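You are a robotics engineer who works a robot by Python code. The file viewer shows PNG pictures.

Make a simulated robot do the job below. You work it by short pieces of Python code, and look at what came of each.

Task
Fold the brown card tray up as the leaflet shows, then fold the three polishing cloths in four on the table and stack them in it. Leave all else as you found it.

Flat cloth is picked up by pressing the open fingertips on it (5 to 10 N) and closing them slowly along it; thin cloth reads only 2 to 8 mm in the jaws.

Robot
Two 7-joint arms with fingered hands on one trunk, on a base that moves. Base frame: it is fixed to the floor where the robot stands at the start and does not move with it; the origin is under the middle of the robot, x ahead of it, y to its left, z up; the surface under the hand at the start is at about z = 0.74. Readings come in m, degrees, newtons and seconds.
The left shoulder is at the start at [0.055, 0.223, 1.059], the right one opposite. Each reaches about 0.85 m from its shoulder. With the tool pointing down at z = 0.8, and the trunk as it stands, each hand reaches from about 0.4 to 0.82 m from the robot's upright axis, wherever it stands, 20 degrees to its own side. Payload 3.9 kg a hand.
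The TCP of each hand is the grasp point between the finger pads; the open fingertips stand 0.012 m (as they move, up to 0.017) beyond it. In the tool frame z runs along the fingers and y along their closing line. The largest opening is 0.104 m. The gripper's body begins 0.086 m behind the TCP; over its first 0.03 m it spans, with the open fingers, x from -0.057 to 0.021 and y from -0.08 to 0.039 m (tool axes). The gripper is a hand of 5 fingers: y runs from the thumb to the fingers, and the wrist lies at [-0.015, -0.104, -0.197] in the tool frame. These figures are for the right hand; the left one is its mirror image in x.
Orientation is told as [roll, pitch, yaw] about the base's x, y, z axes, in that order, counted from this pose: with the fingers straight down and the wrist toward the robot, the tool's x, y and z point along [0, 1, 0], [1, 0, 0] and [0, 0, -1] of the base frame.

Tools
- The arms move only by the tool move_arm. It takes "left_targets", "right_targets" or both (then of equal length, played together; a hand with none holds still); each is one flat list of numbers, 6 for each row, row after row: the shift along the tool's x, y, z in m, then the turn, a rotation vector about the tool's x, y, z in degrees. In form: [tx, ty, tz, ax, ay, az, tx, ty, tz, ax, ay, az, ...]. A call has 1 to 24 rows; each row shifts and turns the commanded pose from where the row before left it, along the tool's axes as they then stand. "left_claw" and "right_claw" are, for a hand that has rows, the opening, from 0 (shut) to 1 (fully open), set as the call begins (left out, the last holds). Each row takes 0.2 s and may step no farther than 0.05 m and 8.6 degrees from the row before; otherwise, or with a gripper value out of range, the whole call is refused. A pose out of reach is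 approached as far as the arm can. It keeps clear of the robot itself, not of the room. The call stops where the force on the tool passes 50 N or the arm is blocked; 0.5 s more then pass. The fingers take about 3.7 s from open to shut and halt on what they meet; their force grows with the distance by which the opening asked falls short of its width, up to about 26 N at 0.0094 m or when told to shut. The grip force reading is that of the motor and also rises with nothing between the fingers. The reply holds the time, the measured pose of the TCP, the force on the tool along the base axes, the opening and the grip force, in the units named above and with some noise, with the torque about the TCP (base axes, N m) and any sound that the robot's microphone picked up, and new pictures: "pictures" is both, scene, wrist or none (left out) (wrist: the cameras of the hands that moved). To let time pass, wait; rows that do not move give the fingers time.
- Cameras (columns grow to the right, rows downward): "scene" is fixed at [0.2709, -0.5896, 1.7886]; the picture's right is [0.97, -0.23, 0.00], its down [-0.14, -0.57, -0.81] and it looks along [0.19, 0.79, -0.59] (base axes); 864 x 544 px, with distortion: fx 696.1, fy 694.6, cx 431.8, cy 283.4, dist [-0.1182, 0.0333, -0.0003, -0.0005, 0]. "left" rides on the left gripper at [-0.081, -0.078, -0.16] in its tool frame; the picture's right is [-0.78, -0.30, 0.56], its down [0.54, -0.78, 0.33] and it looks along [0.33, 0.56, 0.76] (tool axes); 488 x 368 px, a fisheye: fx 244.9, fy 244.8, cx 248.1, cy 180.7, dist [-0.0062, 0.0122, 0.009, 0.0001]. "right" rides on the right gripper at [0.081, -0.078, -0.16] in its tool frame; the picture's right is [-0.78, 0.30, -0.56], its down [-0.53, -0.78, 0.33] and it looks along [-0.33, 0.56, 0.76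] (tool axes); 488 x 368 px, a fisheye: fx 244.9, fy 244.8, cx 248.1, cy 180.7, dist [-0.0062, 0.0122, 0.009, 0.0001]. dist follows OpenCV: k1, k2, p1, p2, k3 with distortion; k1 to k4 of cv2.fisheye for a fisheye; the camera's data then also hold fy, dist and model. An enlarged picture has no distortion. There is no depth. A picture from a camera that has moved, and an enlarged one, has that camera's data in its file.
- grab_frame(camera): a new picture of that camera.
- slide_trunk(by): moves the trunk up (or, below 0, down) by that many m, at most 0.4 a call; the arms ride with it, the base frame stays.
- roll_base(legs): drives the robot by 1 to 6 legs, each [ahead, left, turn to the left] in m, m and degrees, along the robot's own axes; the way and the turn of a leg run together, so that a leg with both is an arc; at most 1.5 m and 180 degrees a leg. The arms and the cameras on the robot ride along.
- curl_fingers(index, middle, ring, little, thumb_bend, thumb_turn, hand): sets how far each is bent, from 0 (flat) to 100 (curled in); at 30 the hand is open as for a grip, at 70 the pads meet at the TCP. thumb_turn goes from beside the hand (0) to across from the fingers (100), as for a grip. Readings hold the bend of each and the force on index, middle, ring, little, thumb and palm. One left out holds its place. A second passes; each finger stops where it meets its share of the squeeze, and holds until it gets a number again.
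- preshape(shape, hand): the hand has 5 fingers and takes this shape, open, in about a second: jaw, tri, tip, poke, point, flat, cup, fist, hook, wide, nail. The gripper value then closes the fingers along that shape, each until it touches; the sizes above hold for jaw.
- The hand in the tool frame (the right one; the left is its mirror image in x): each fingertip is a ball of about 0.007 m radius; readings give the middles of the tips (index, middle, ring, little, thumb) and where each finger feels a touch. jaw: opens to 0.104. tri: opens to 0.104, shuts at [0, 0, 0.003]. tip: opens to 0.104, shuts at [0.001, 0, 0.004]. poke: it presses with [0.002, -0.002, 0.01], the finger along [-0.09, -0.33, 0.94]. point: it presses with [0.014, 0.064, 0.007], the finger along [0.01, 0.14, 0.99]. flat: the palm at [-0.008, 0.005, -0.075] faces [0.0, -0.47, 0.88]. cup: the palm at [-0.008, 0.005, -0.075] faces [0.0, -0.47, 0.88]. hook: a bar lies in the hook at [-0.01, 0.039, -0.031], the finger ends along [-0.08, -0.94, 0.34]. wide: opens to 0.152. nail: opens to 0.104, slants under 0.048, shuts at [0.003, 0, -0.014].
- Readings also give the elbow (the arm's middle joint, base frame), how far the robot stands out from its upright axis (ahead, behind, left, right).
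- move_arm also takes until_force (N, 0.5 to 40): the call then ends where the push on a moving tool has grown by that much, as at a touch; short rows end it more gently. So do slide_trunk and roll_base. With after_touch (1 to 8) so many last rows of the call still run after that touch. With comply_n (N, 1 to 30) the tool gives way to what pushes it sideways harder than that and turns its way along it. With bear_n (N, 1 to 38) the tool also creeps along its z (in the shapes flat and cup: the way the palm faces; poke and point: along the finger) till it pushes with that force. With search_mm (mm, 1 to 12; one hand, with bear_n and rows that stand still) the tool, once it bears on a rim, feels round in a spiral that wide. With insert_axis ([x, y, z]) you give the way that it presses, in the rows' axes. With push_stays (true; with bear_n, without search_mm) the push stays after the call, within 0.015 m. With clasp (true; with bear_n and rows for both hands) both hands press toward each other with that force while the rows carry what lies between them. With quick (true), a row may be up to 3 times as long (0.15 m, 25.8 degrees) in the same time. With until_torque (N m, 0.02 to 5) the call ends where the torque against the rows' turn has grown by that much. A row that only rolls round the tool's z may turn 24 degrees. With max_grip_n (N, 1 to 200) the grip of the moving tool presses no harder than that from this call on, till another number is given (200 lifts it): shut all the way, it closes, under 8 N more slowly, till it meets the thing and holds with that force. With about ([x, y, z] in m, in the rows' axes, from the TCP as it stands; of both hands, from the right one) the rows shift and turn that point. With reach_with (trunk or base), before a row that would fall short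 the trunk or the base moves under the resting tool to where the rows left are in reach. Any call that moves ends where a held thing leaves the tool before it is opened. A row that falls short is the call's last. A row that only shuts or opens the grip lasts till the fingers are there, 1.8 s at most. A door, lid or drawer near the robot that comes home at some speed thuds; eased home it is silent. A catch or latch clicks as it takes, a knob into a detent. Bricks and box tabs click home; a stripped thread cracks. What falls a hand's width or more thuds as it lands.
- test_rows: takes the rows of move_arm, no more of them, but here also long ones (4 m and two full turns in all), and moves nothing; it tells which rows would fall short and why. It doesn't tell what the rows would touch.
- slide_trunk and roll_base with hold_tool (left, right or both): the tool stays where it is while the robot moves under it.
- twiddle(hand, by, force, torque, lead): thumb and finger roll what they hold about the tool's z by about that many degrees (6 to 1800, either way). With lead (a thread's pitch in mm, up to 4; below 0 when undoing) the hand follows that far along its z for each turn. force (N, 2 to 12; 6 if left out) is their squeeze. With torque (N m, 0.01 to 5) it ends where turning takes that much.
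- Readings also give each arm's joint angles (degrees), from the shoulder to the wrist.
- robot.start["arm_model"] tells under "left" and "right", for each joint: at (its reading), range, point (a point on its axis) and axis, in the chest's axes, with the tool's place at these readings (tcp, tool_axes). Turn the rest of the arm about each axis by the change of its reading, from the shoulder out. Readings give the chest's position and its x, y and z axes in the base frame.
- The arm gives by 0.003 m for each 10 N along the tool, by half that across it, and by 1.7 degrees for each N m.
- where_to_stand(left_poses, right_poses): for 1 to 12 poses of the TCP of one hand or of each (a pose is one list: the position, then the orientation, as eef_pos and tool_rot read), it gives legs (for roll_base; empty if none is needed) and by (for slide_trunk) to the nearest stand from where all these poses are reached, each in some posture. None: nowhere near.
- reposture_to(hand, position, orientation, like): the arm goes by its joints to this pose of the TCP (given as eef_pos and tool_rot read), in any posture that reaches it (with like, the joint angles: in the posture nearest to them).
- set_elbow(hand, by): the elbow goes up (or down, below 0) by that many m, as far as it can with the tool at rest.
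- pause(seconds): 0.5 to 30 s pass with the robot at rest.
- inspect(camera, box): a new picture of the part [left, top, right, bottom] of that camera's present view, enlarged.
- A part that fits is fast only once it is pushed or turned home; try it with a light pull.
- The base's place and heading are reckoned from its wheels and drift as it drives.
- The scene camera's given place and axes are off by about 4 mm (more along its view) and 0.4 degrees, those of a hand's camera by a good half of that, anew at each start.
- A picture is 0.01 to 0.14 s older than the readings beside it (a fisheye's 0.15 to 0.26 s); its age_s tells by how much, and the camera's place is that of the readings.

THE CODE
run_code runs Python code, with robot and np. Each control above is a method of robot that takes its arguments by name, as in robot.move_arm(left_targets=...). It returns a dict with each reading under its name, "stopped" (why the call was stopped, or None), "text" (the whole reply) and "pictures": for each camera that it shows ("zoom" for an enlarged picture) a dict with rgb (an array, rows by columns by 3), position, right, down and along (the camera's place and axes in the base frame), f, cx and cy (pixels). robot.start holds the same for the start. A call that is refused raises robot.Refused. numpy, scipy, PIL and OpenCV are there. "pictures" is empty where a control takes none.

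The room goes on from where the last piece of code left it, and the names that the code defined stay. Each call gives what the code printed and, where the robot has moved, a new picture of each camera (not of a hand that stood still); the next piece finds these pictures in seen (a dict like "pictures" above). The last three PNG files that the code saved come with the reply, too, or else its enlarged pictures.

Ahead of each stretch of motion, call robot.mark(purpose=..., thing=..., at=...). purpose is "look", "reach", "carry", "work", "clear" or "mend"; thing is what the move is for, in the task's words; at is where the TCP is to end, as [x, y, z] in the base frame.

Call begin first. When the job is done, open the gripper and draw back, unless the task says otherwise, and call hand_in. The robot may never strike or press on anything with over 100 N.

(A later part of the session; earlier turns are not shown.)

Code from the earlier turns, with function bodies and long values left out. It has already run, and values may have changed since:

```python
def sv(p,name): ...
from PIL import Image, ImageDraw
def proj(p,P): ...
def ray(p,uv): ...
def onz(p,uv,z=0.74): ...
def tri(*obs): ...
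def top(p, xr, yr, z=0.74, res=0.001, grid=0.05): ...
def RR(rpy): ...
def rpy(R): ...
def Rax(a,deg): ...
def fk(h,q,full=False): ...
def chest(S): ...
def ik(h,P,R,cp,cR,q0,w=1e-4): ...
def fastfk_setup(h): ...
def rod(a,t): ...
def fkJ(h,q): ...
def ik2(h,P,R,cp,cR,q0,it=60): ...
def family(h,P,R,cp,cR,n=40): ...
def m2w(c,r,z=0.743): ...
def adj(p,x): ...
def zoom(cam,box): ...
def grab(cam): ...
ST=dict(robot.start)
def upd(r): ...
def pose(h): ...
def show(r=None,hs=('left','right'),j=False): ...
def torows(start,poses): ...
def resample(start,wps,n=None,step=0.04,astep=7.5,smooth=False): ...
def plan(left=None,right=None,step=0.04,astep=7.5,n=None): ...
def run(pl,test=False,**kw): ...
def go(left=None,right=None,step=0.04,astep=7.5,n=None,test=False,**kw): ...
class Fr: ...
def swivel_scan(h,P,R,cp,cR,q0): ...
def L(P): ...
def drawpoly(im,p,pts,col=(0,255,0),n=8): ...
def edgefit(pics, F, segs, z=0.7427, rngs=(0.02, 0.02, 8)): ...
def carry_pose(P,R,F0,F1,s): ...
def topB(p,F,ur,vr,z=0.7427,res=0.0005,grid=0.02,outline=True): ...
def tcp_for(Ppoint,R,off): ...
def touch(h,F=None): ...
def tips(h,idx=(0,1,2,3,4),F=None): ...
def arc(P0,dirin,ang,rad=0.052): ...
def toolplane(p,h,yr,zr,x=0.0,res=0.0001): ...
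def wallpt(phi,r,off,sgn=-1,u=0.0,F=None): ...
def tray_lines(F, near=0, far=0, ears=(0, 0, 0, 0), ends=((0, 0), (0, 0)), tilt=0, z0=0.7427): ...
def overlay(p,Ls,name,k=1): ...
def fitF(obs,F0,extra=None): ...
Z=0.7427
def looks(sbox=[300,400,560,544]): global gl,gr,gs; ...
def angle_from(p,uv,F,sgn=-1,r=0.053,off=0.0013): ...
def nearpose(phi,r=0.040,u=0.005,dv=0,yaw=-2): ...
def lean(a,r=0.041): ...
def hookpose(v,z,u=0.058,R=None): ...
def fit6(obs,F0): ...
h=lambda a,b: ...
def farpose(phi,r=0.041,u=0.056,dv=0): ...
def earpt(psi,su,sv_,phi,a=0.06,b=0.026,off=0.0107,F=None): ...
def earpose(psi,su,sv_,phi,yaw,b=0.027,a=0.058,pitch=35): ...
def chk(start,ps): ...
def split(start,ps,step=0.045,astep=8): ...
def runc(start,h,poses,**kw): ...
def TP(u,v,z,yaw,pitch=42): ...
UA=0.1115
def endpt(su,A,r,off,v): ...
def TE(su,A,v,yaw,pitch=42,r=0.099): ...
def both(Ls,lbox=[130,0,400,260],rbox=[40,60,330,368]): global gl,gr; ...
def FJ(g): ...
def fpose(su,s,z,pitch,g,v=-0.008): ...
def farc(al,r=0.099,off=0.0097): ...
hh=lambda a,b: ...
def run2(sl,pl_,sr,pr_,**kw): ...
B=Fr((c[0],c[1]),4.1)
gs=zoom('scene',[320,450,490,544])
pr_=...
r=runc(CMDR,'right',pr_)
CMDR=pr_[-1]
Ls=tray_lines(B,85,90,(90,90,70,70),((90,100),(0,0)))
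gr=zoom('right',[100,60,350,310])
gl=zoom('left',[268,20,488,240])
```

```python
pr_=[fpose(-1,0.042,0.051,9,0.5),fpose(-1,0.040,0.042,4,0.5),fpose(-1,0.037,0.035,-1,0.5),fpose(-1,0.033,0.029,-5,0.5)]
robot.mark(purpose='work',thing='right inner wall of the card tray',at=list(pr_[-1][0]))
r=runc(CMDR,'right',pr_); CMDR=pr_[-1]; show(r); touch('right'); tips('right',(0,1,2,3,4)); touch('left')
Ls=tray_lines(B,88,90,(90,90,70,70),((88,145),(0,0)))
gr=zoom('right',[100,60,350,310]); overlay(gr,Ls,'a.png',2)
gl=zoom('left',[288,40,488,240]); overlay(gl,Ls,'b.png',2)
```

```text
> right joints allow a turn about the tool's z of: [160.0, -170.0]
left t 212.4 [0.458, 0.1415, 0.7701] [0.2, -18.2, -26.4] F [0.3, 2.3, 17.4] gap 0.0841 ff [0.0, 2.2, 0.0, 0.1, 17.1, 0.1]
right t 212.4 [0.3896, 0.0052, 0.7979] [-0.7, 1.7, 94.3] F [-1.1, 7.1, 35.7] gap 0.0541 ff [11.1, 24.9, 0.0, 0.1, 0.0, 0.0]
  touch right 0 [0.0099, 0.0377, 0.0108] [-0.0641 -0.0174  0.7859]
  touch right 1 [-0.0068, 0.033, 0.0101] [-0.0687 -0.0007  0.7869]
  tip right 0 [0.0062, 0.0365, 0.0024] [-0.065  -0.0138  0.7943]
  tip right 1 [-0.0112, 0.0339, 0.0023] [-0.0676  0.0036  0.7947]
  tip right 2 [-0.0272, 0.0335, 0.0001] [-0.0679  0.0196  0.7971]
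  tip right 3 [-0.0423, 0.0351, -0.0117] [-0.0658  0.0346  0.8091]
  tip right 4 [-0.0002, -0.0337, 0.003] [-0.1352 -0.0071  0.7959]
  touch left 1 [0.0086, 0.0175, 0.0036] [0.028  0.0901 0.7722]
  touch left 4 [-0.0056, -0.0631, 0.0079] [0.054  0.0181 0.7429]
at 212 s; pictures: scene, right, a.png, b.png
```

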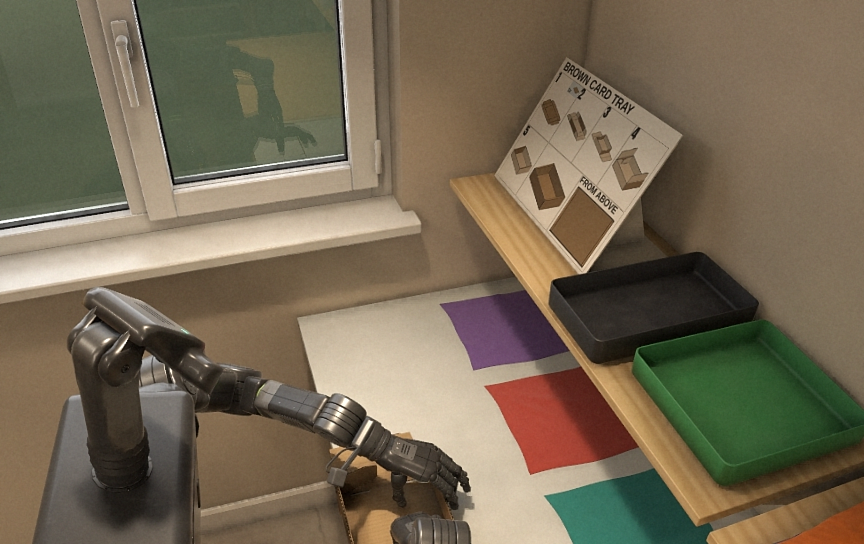

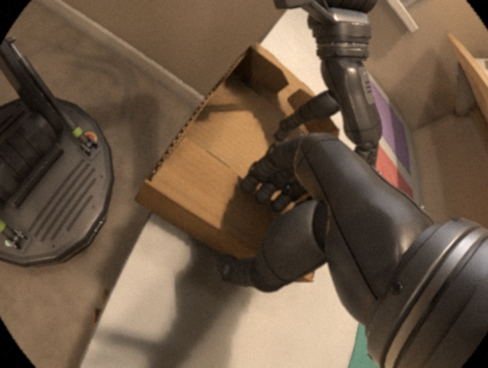

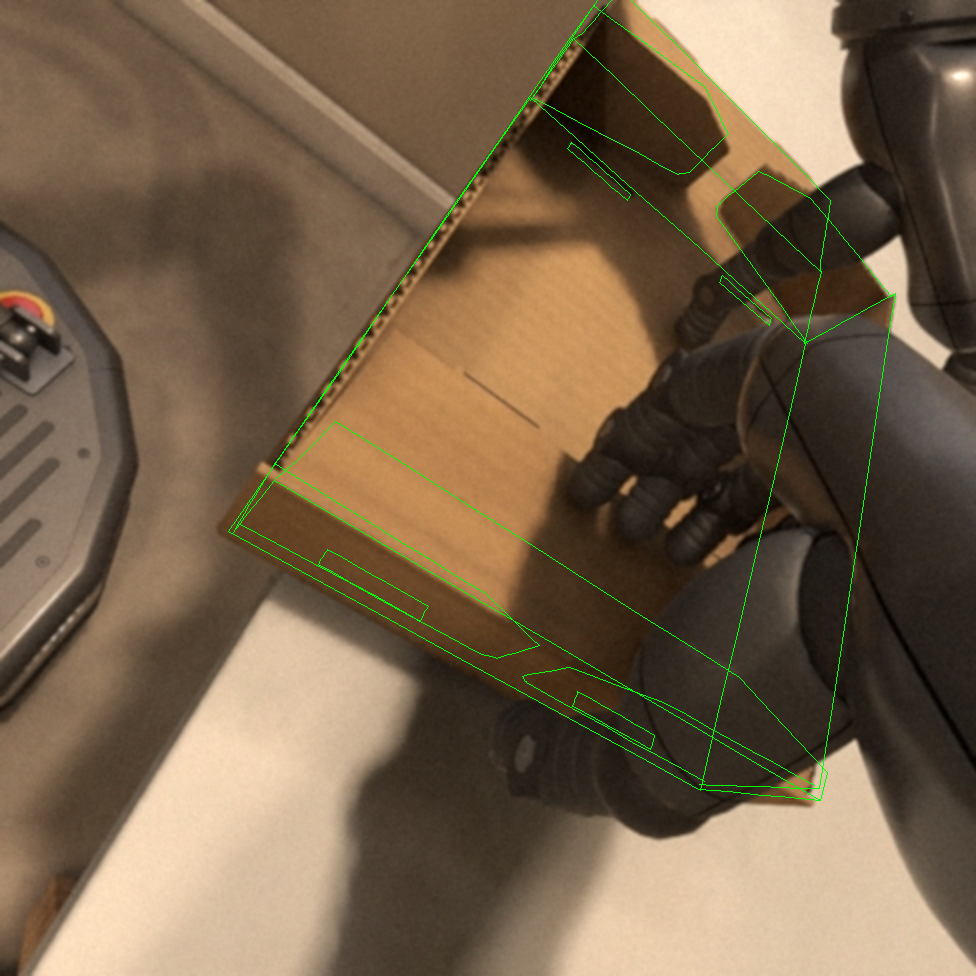

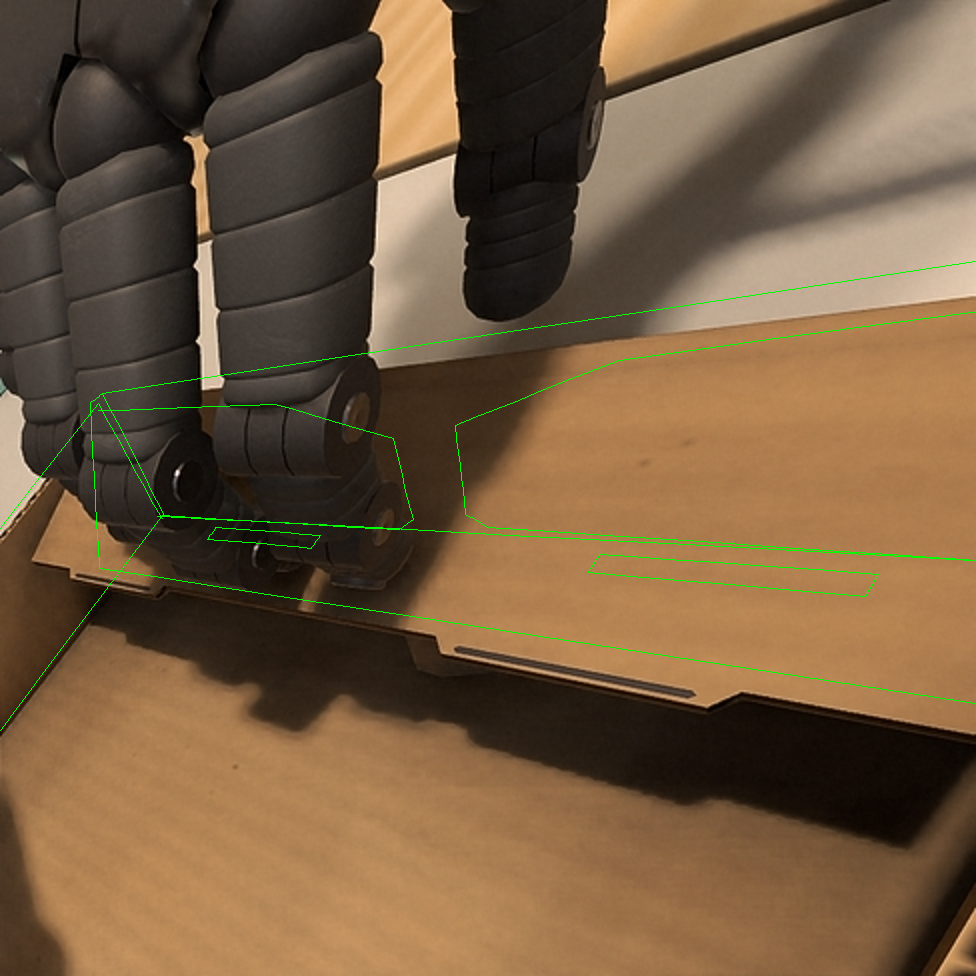

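```python
print('ear tip',np.round(B.l(onz(gl,hh(428,672),Z+0.003)),4))
pr_=[fpose(-1,0.038,0.042,0,0.5),fpose(-1,0.040,0.051,4,0.5),fpose(-1,0.040,0.057,6,0.5),fpose(-1,0.039,0.062,8,0.5),fpose(-1,0.038,0.066,9,0.5)]
robot.mark(purpose='mend',thing='right inner wall of the card tray',at=list(pr_[-1][0]))
r=runc(CMDR,'right',pr_); CMDR=pr_[-1]; show(r); touch('right'); tips('right',(0,1,4)); touch('left')
Ls=tray_lines(B,82,90,(105,90,70,70),((90,90),(0,0)))
gr=zoom('right',[100,60,350,310]); overlay(gr,Ls,'a.png',2)
gl=zoom('left',[308,60,488,240]); overlay(gl,Ls,'b.png',2)
```

```text
ear tip [-0.0683 -0.0155  0.7457]
  > right joints allow a turn about the tool's z of: [160.0, -170.0]
left t 213.9 [0.4592, 0.141, 0.7699] [0.3, -18.0, -26.4] F [-0.6, 2.5, 17.2] gap 0.0851 ff [0.0, 2.0, 0.0, 0.0, 16.9, 0.1]
right t 213.9 [0.3899, 0.0002, 0.8084] [0.1, -8.8, 94.3] F [-0.2, 0.2, 1.8] gap 0.0508 ff [0.1, 1.6, 0.0, 0.0, 0.0, 0.1]
  touch right 1 [-0.0089, 0.0311, 0.0123] [-0.0738  0.0012  0.801 ]
  tip right 0 [0.0059, 0.0331, 0.0038] [-0.0732 -0.0136  0.8097]
  tip right 1 [-0.0111, 0.0324, 0.0032] [-0.0739  0.0034  0.8102]
  tip right 4 [-0.0002, -0.0337, 0.003] [-0.1393 -0.0072  0.8003]
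  touch left 1 [0.0079, 0.0167, 0.0031] [0.0273 0.0902 0.7722]
  touch left 4 [-0.0051, -0.0636, 0.0076] [0.0542 0.019  0.743 ]
at 214 s; pictures: scene, right, a.png, b.png
```

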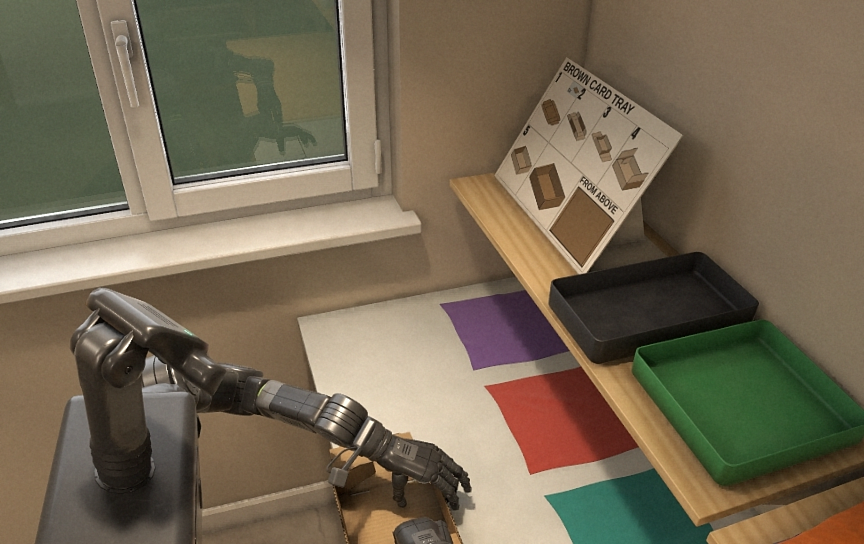

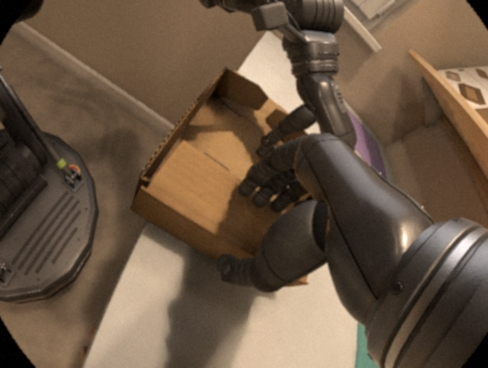

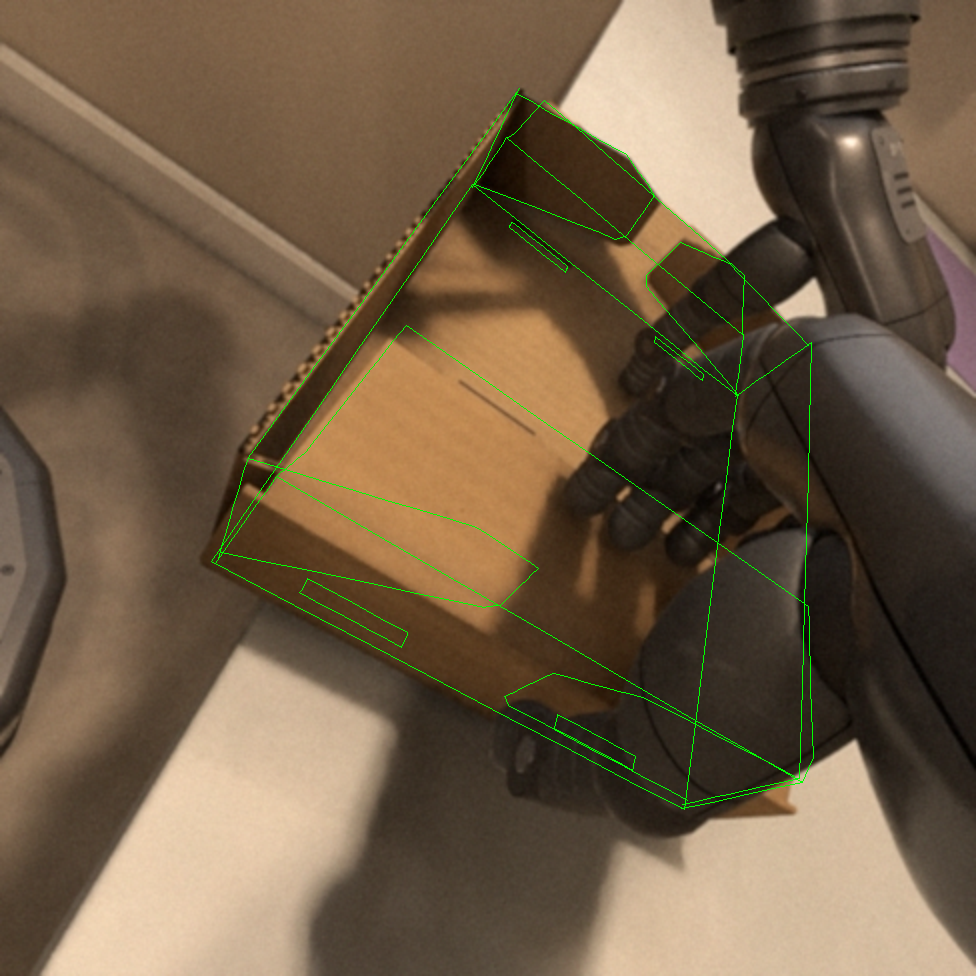

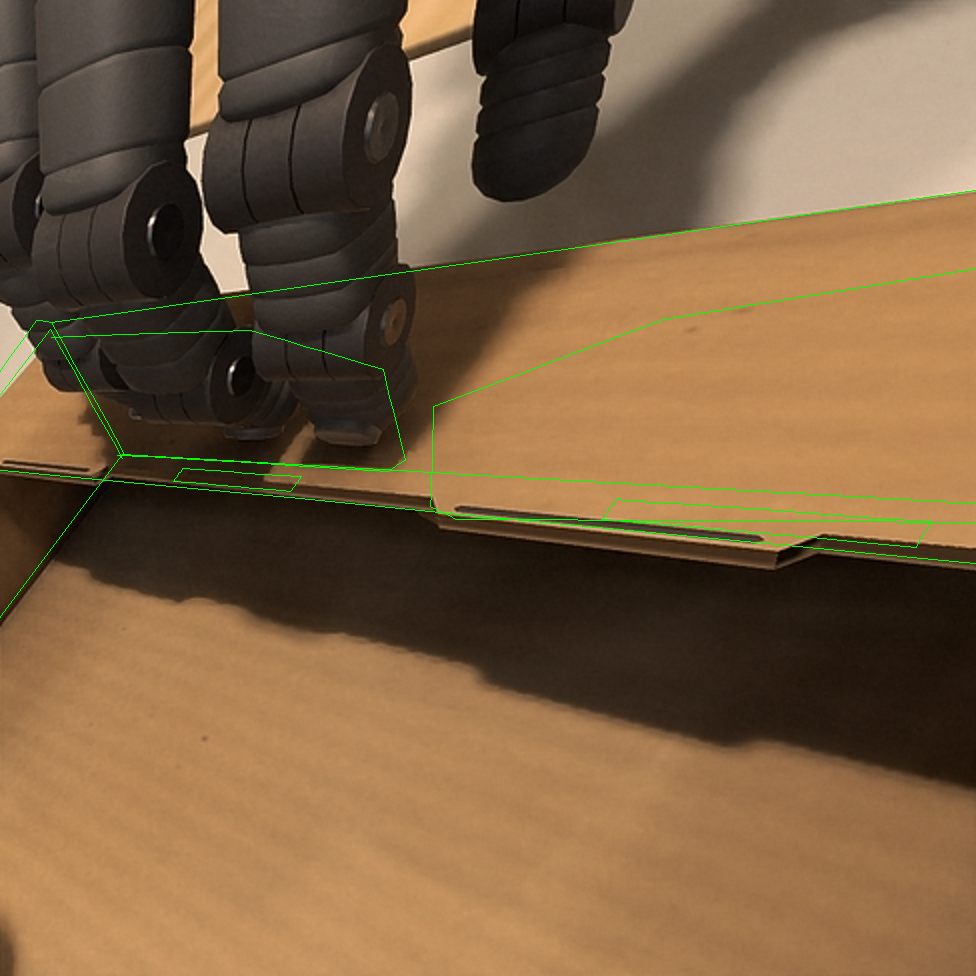

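```python
gr2=zoom('right',[145,160,205,220]); 
LL=[tray_lines(B,80,90,(ps_,90,70,70),((84,96),(0,0)))[6] for ps_ in (90,100,110,120)]
overlay(gr2,[l[:2] for l in LL],'a.png',2)
gl2=zoom('left',[408,110,488,190]); overlay(gl2,LL,'b.png',2)
im=np.array(Image.open('b.png')).astype(float); Image.fromarray(np.clip(255*(im/255)**0.5,0,255).astype(np.uint8)).save('b.png')
```

```text
at 214 s; pictures: a.png, b.png
```

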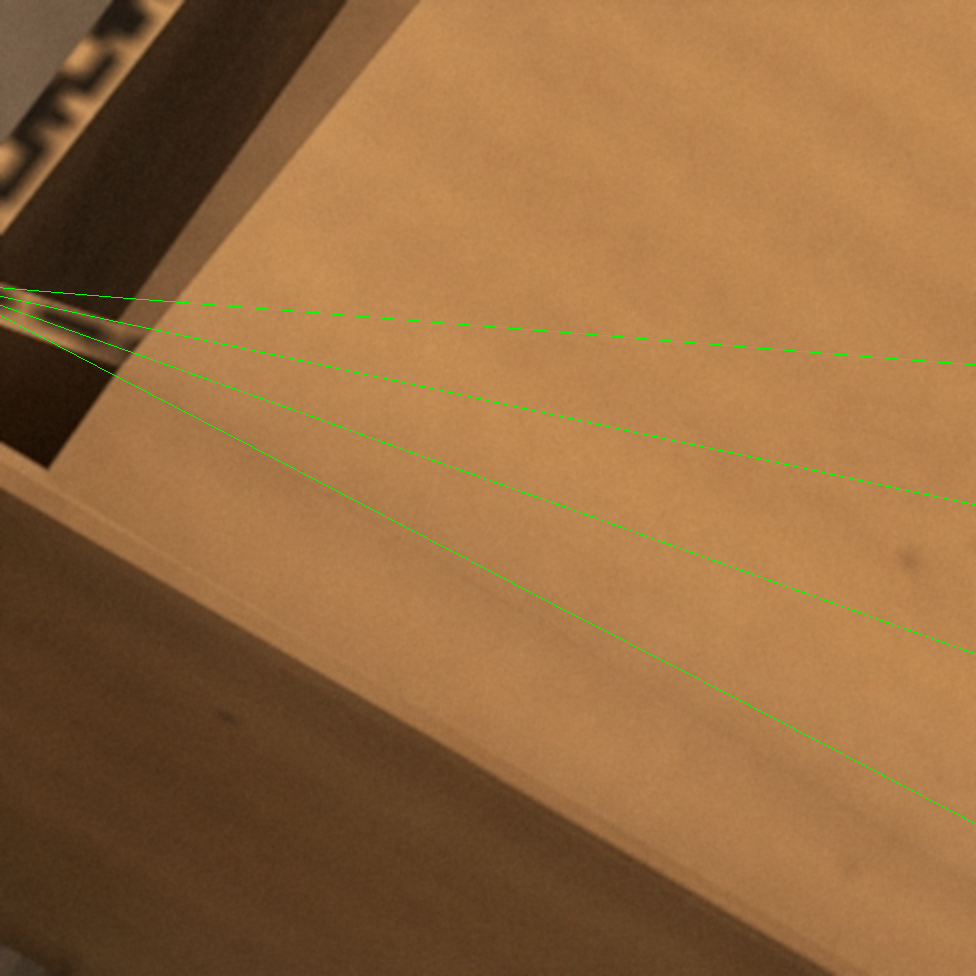

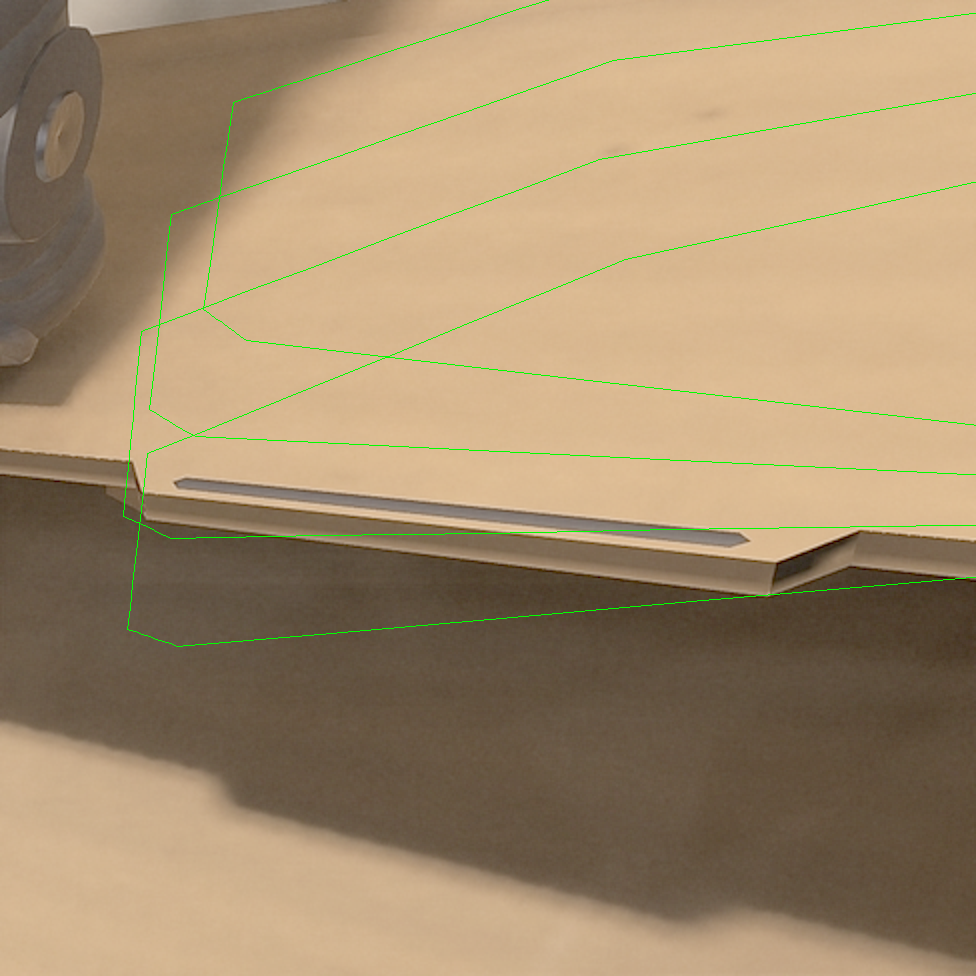

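```python
pr_=[fpose(-1,0.036,0.060,7,0.5),fpose(-1,0.036,0.054,5,0.5),fpose(-1,0.036,0.048,3,0.5),fpose(-1,0.035,0.042,1,0.5),fpose(-1,0.034,0.036,-2,0.5),fpose(-1,0.031,0.030,-5,0.5)]
robot.mark(purpose='work',thing='right inner wall of the card tray',at=list(pr_[-1][0]))
r=runc(CMDR,'right',pr_,until_force=12); CMDR=pr_[-1] if not r['stopped'] else None; show(r); touch('right'); tips('right',(0,1,4)); touch('left')
Ls=tray_lines(B,88,90,(90,90,70,70),((88,145),(0,0)))
gr=zoom('right',[100,60,350,310]); overlay(gr,Ls,'a.png',2)
gl=zoom('left',[308,60,488,240]); overlay(gl,Ls,'b.png',2)
```

```text
STOPPED: stopped in row 6 (right hand): the force on the tool changed by as much as was asked; the commanded pose now lies on the row's line, as far along as the tool got
  > right joints allow a turn about the tool's z of: [160.0, -170.0]
  > stopped in row 6 (right hand): the force on the tool changed by as much as was asked; the commanded pose now lies on the row's line, as far along as the tool got
left t 215.8 [0.461, 0.1411, 0.7696] [0.2, -17.6, -26.4] F [0.7, -0.4, 1.4] gap 0.0781 ff [0.0, 1.1, 0.0, 0.1, 2.2, 0.0]
right t 215.8 [0.3917, 0.0004, 0.7913] [0.3, 1.1, 94.4] F [-0.2, 1.0, 3.0] gap 0.0507 ff [0.0, 2.7, 0.0, 0.1, 0.1, 0.1]
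  touch right 1 [-0.0128, 0.0301, 0.012] [-0.0764  0.0069  0.7787]
  tip right 0 [0.0059, 0.0331, 0.0038] [-0.0734 -0.0118  0.7869]
  tip right 1 [-0.0114, 0.0312, 0.0046] [-0.0752  0.0055  0.786 ]
  tip right 4 [-0.0002, -0.0337, 0.003] [-0.1401 -0.0054  0.7889]
  touch left 1 [0.0089, 0.0155, 0.0023] [0.0288 0.0913 0.7721]
  touch left 4 [-0.0063, -0.0621, 0.0078] [0.0524 0.0213 0.7434]
at 216 s; pictures: scene, right, left, a.png, b.png
```

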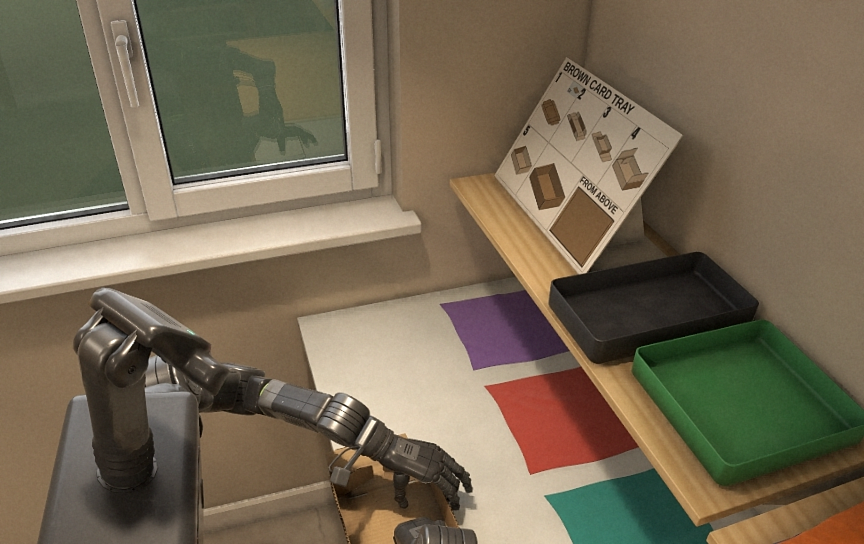

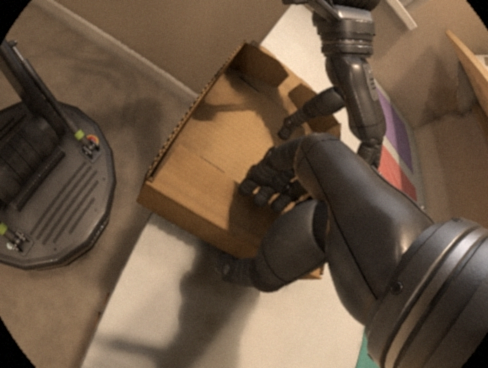

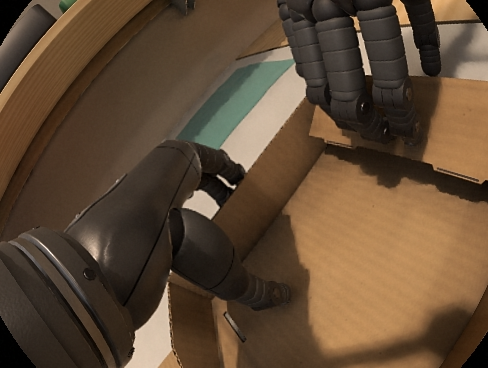

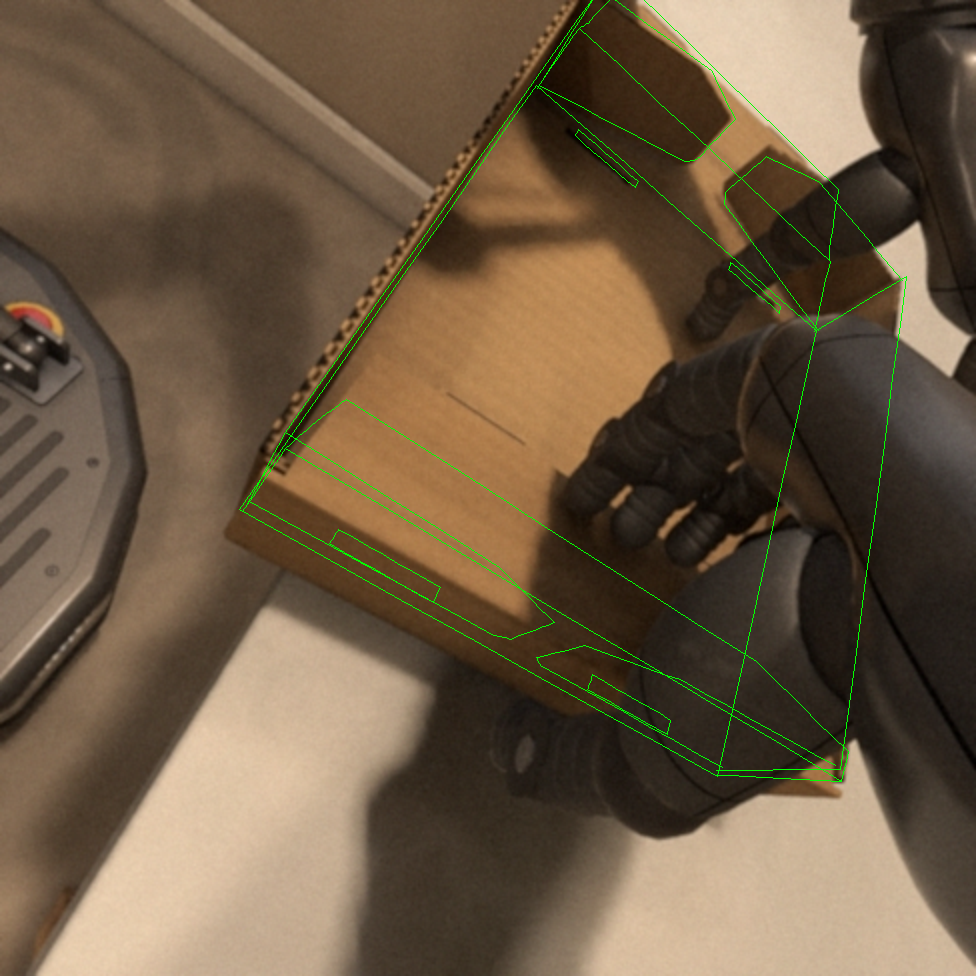

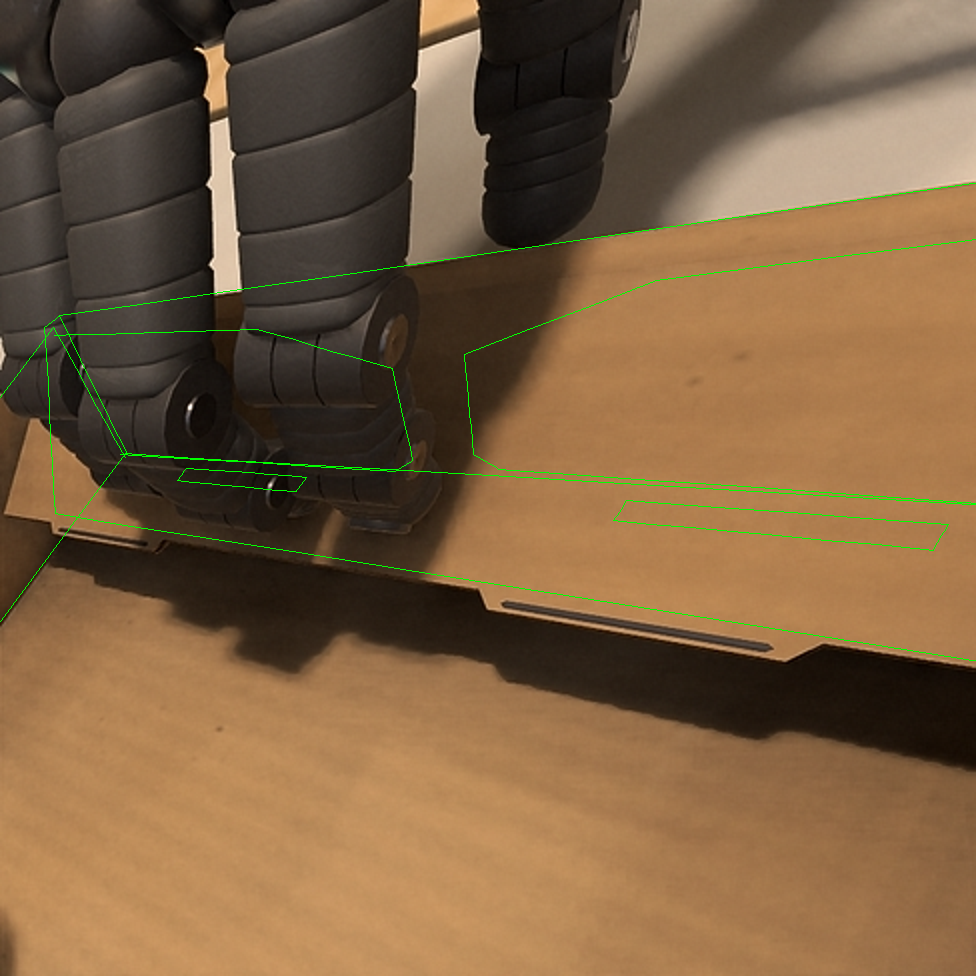

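```python
gr2=zoom('right',[150,150,210,210]); 
LL=[tray_lines(B,85,90,(ps_,90,70,70),((84,96),(0,0)))[6] for ps_ in (90,100,110)]
overlay(gr2,[l[:2] for l in LL],'a.png',2)
gl2=zoom('left',[180,250,290,360]); overlay(gl2,Ls,'b.png',2)
print('r corner',np.round(B.l(onz(gr,hh(226,537),0.741)),4),'r edge',np.round(B.l(onz(gr,hh(560,712),0.741)),4))
print(ST['right_fingertips'],ST['right_bend'],ST['left_bend'])
```

```text
r corner [-0.1189 -0.0864  0.741 ] r edge [-0.1174  0.0232  0.741 ]
[[0.0059, 0.0331, 0.0038], [-0.0114, 0.0312, 0.0046], [-0.0272, 0.0335, 0.0001], [-0.0423, 0.0351, -0.0117], [-0.0002, -0.0337, 0.003]] [50.0, 51.0, 50.0, 50.0, 50.0, 100.0] [47.0, 60.0, 30.0, 31.0, 38.0, 97.0]
at 216 s; pictures: a.png, b.png
```

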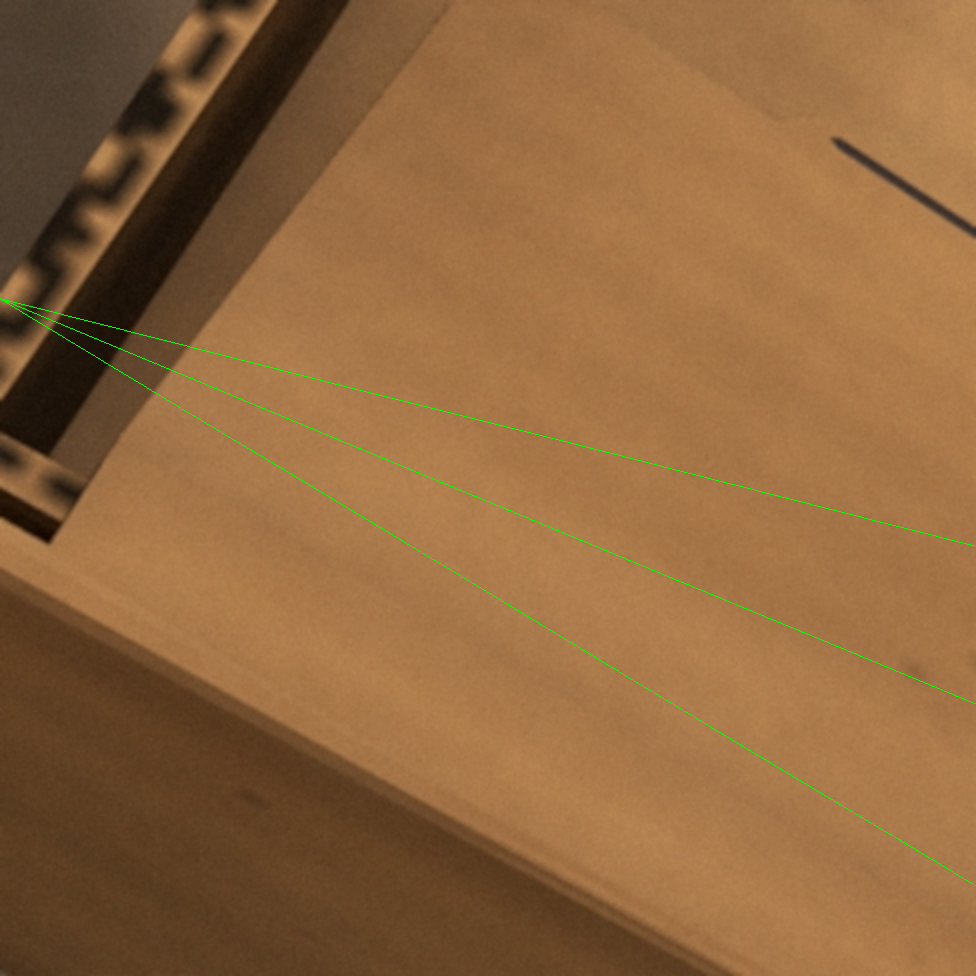

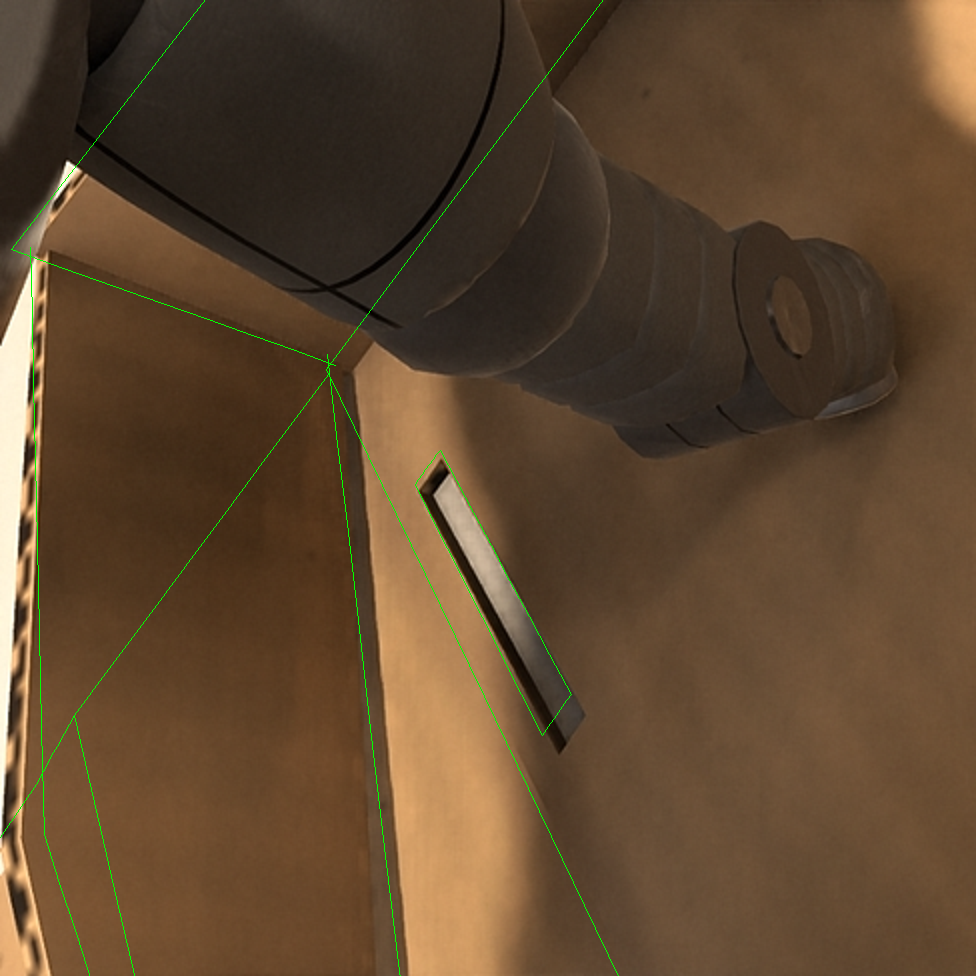

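```python
c=B.w(-0.003,0.0,0); B=Fr((c[0],c[1]),4.1)
CMDL=pose('left'); CMDR=pose('right'); CMDR=(CMDR[0]+[0,0,-0.0007],CMDR[1])
pl_=[(CMDL[0]+[0,0,-0.004],CMDL[1]),(CMDL[0]+[0,0,-0.0075],CMDL[1])]
pr_=[fpose(-1,0.0385,0.041,-2,0.5),fpose(-1,0.037,0.036,-3,0.5),fpose(-1,0.0345,0.031,-5,0.5),fpose(-1,0.032,0.027,-7,0.5)]
robot.mark(purpose='work',thing='right inner wall of the card tray',at=list(pr_[-1][0]))
r=run2(CMDL,pl_,CMDR,pr_); CMDL=pl_[-1]; CMDR=pr_[-1]; show(r); touch('right'); tips('right',(0,1,2,4)); touch('left')
Ls=tray_lines(B,88,90,(90,90,70,70),((88,155),(0,0)))
gr=zoom('right',[100,60,350,310]); overlay(gr,Ls,'a.png',2)
gl=zoom('left',[288,40,488,240]); overlay(gl,Ls,'b.png',2)
```

```text
> left joints allow a turn about the tool's z of: [270.0, -90.0]
  > right joints allow a turn about the tool's z of: [160.0, -170.0]
left t 217.0 [0.4603, 0.1412, 0.7691] [0.1, -17.3, -26.3] F [-0.1, -0.7, 14.7] gap 0.0764 ff [0.1, 1.1, 0.1, 0.0, 14.6, 0.0]
right t 217.0 [0.3884, -0.0075, 0.7792] [-0.1, 7.7, 93.9] F [0.3, 2.1, 3.8] gap 0.052 ff [0.5, 3.2, 0.0, 0.0, 0.1, 0.0]
  touch right 0 [0.0059, 0.0294, 0.0081] [-0.083  -0.0154  0.7672]
  touch right 1 [-0.0151, 0.0322, 0.012] [-0.0808  0.0056  0.763 ]
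  tip right 0 [0.0059, 0.0331, 0.0038] [-0.0787 -0.0154  0.771 ]
  tip right 1 [-0.0105, 0.033, 0.0047] [-0.079   0.001   0.7701]
  tip right 2 [-0.0272, 0.0335, 0.0001] [-0.0779  0.0177  0.7747]
  tip right 4 [-0.0002, -0.0337, 0.003] [-0.1448 -0.0095  0.7807]
  touch left 1 [0.0079, 0.0151, 0.0036] [0.0311 0.0901 0.7702]
  touch left 4 [-0.0049, -0.0608, 0.0075] [0.0562 0.0222 0.7439]
at 217 s; pictures: scene, right, a.png, b.png
```

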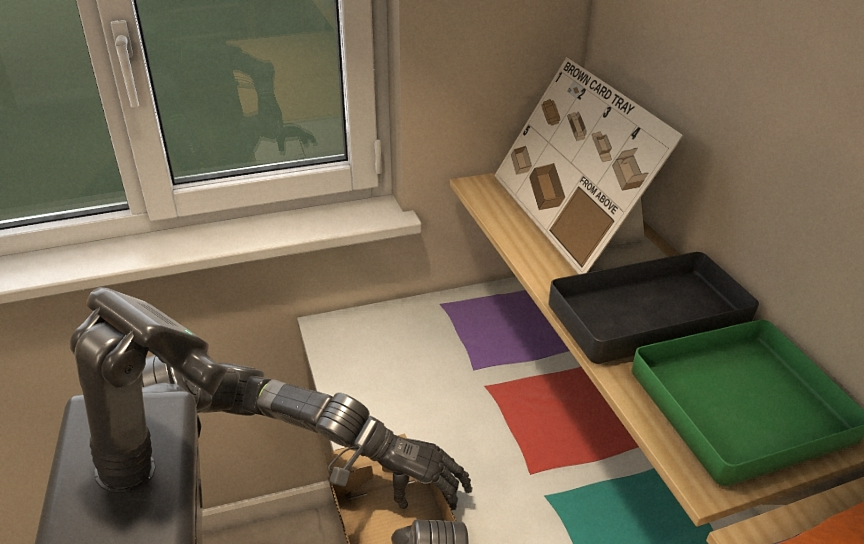

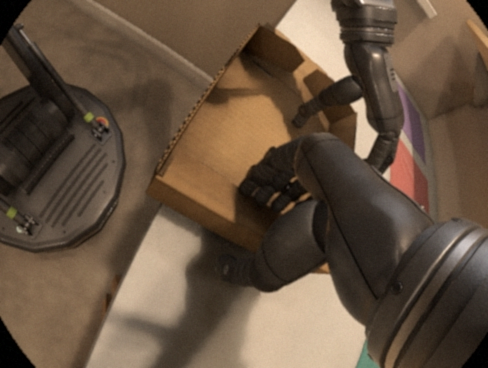

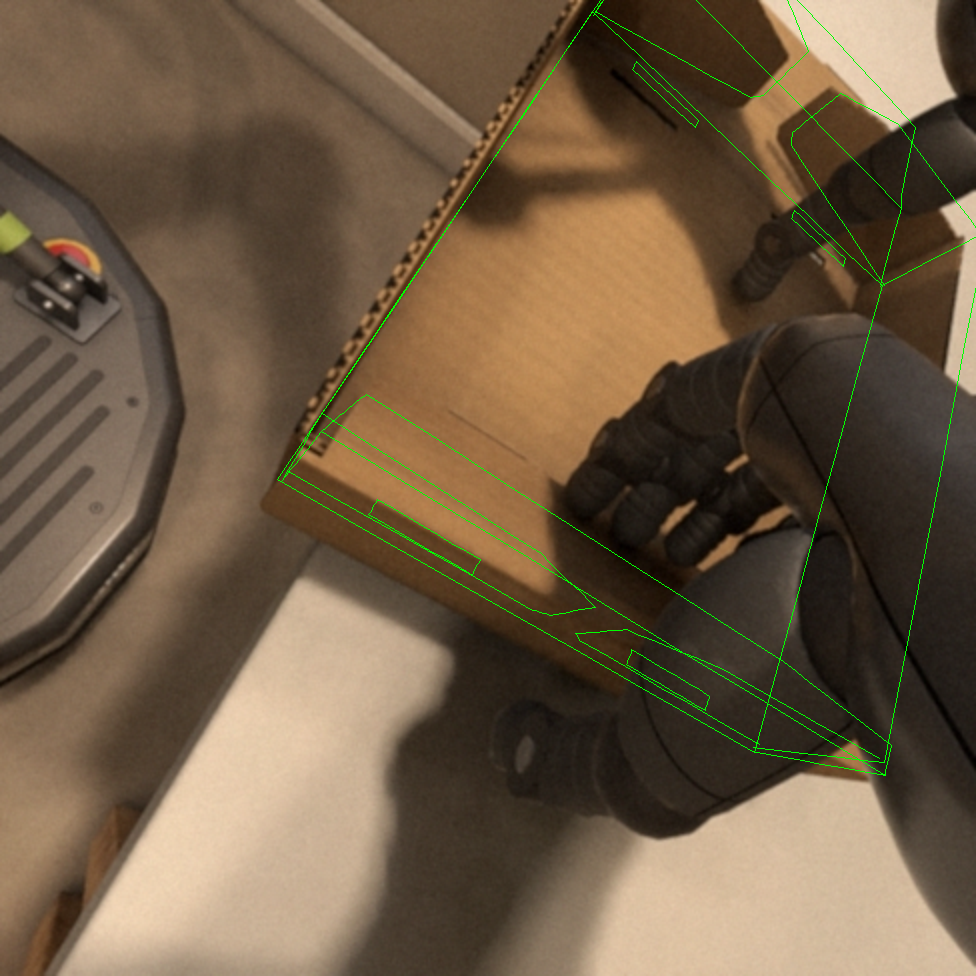

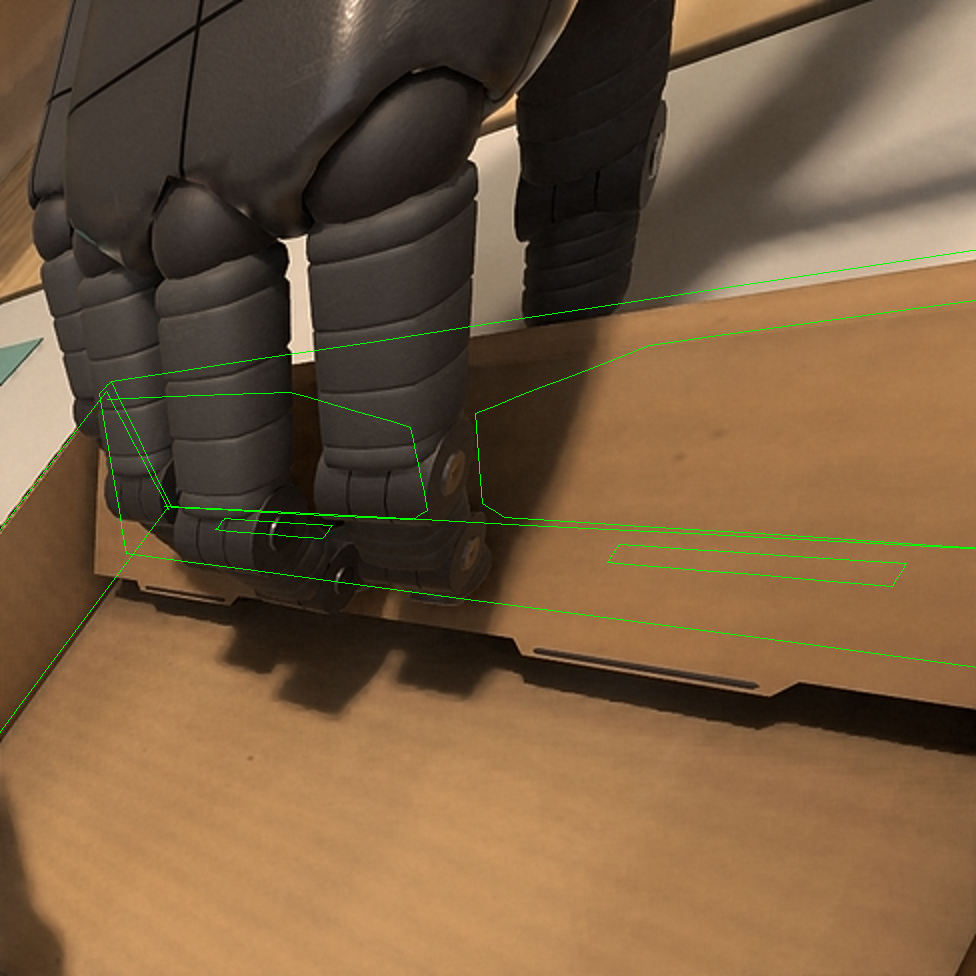

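```python
def cpose(su,s,z,pitch,v=-0.008): return B.w(su*(UA-s),v,Z+z),B.R(-su*90,pitch)
pr_=[cpose(-1,s_,z_,p_) for s_,z_,p_ in [(0.001,0.034,-7),(0.003,0.032,-7),(0.005,0.030,-7),(0.005,0.028,-7),(0.0045,0.027,-6),(0.0035,0.026,-6),(0.003,0.025,-5),(0.0025,0.025,-5),(0.0025,0.025,-5),(0.0025,0.025,-5)]]
robot.mark(purpose='work',thing='right inner wall of the card tray',at=list(pr_[-1][0]))
r=runc(CMDR,'right',pr_,right_claw=0.0,max_grip_n=20); CMDR=pr_[-1]; show(r); touch('right'); tips('right',(0,1,2,4)); touch('left')
Ls=tray_lines(B,88,90,(90,90,70,70),((90,180),(0,0)))
gr=zoom('right',[100,60,350,310]); overlay(gr,Ls,'a.png',2)
gl=zoom('left',[288,40,488,240]); overlay(gl,Ls,'b.png',2)
```

```text
> right joints allow a turn about the tool's z of: [160.0, -170.0]
left t 219.6 [0.4604, 0.1408, 0.7691] [0.1, -17.2, -26.4] F [-0.2, 0.6, 14.7] gap 0.0766 ff [0.1, 1.1, 0.0, 0.0, 14.5, 0.0]
right t 219.6 [0.388, -0.0071, 0.767] [-0.1, 6.0, 94.1] F [0.4, -1.7, 0.2] gap 0.0329 ff [1.9, 1.0, 0.5, 0.0, 5.9, 0.1]
  touch right 0 [0.0061, 0.0246, 0.0068] [-0.0868 -0.016   0.7577]
  touch right 1 [-0.0106, 0.0261, 0.0078] [-0.0854  0.0007  0.7565]
  touch right 2 [-0.0279, 0.0233, 0.0033] [-0.0878  0.018   0.7613]
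  touch right 4 [0.0, -0.0057, 0.0012] [-0.1164 -0.0099  0.7664]
  tip right 0 [0.0059, 0.0292, 0.0042] [-0.082  -0.0158  0.7598]
  tip right 1 [-0.0107, 0.0297, 0.003] [-0.0814  0.0008  0.7609]
  tip right 2 [-0.0278, 0.028, 0.0] [-0.0827  0.0178  0.7641]
  tip right 4 [-0.0003, -0.0115, 0.0019] [-0.1222 -0.0096  0.7663]
  touch left 1 [0.0082, 0.0148, 0.0025] [0.0313 0.0898 0.7711]
  touch left 4 [-0.0051, -0.0624, 0.0076] [0.0565 0.0208 0.7434]
at 220 s; pictures: scene, right, a.png, b.png
```

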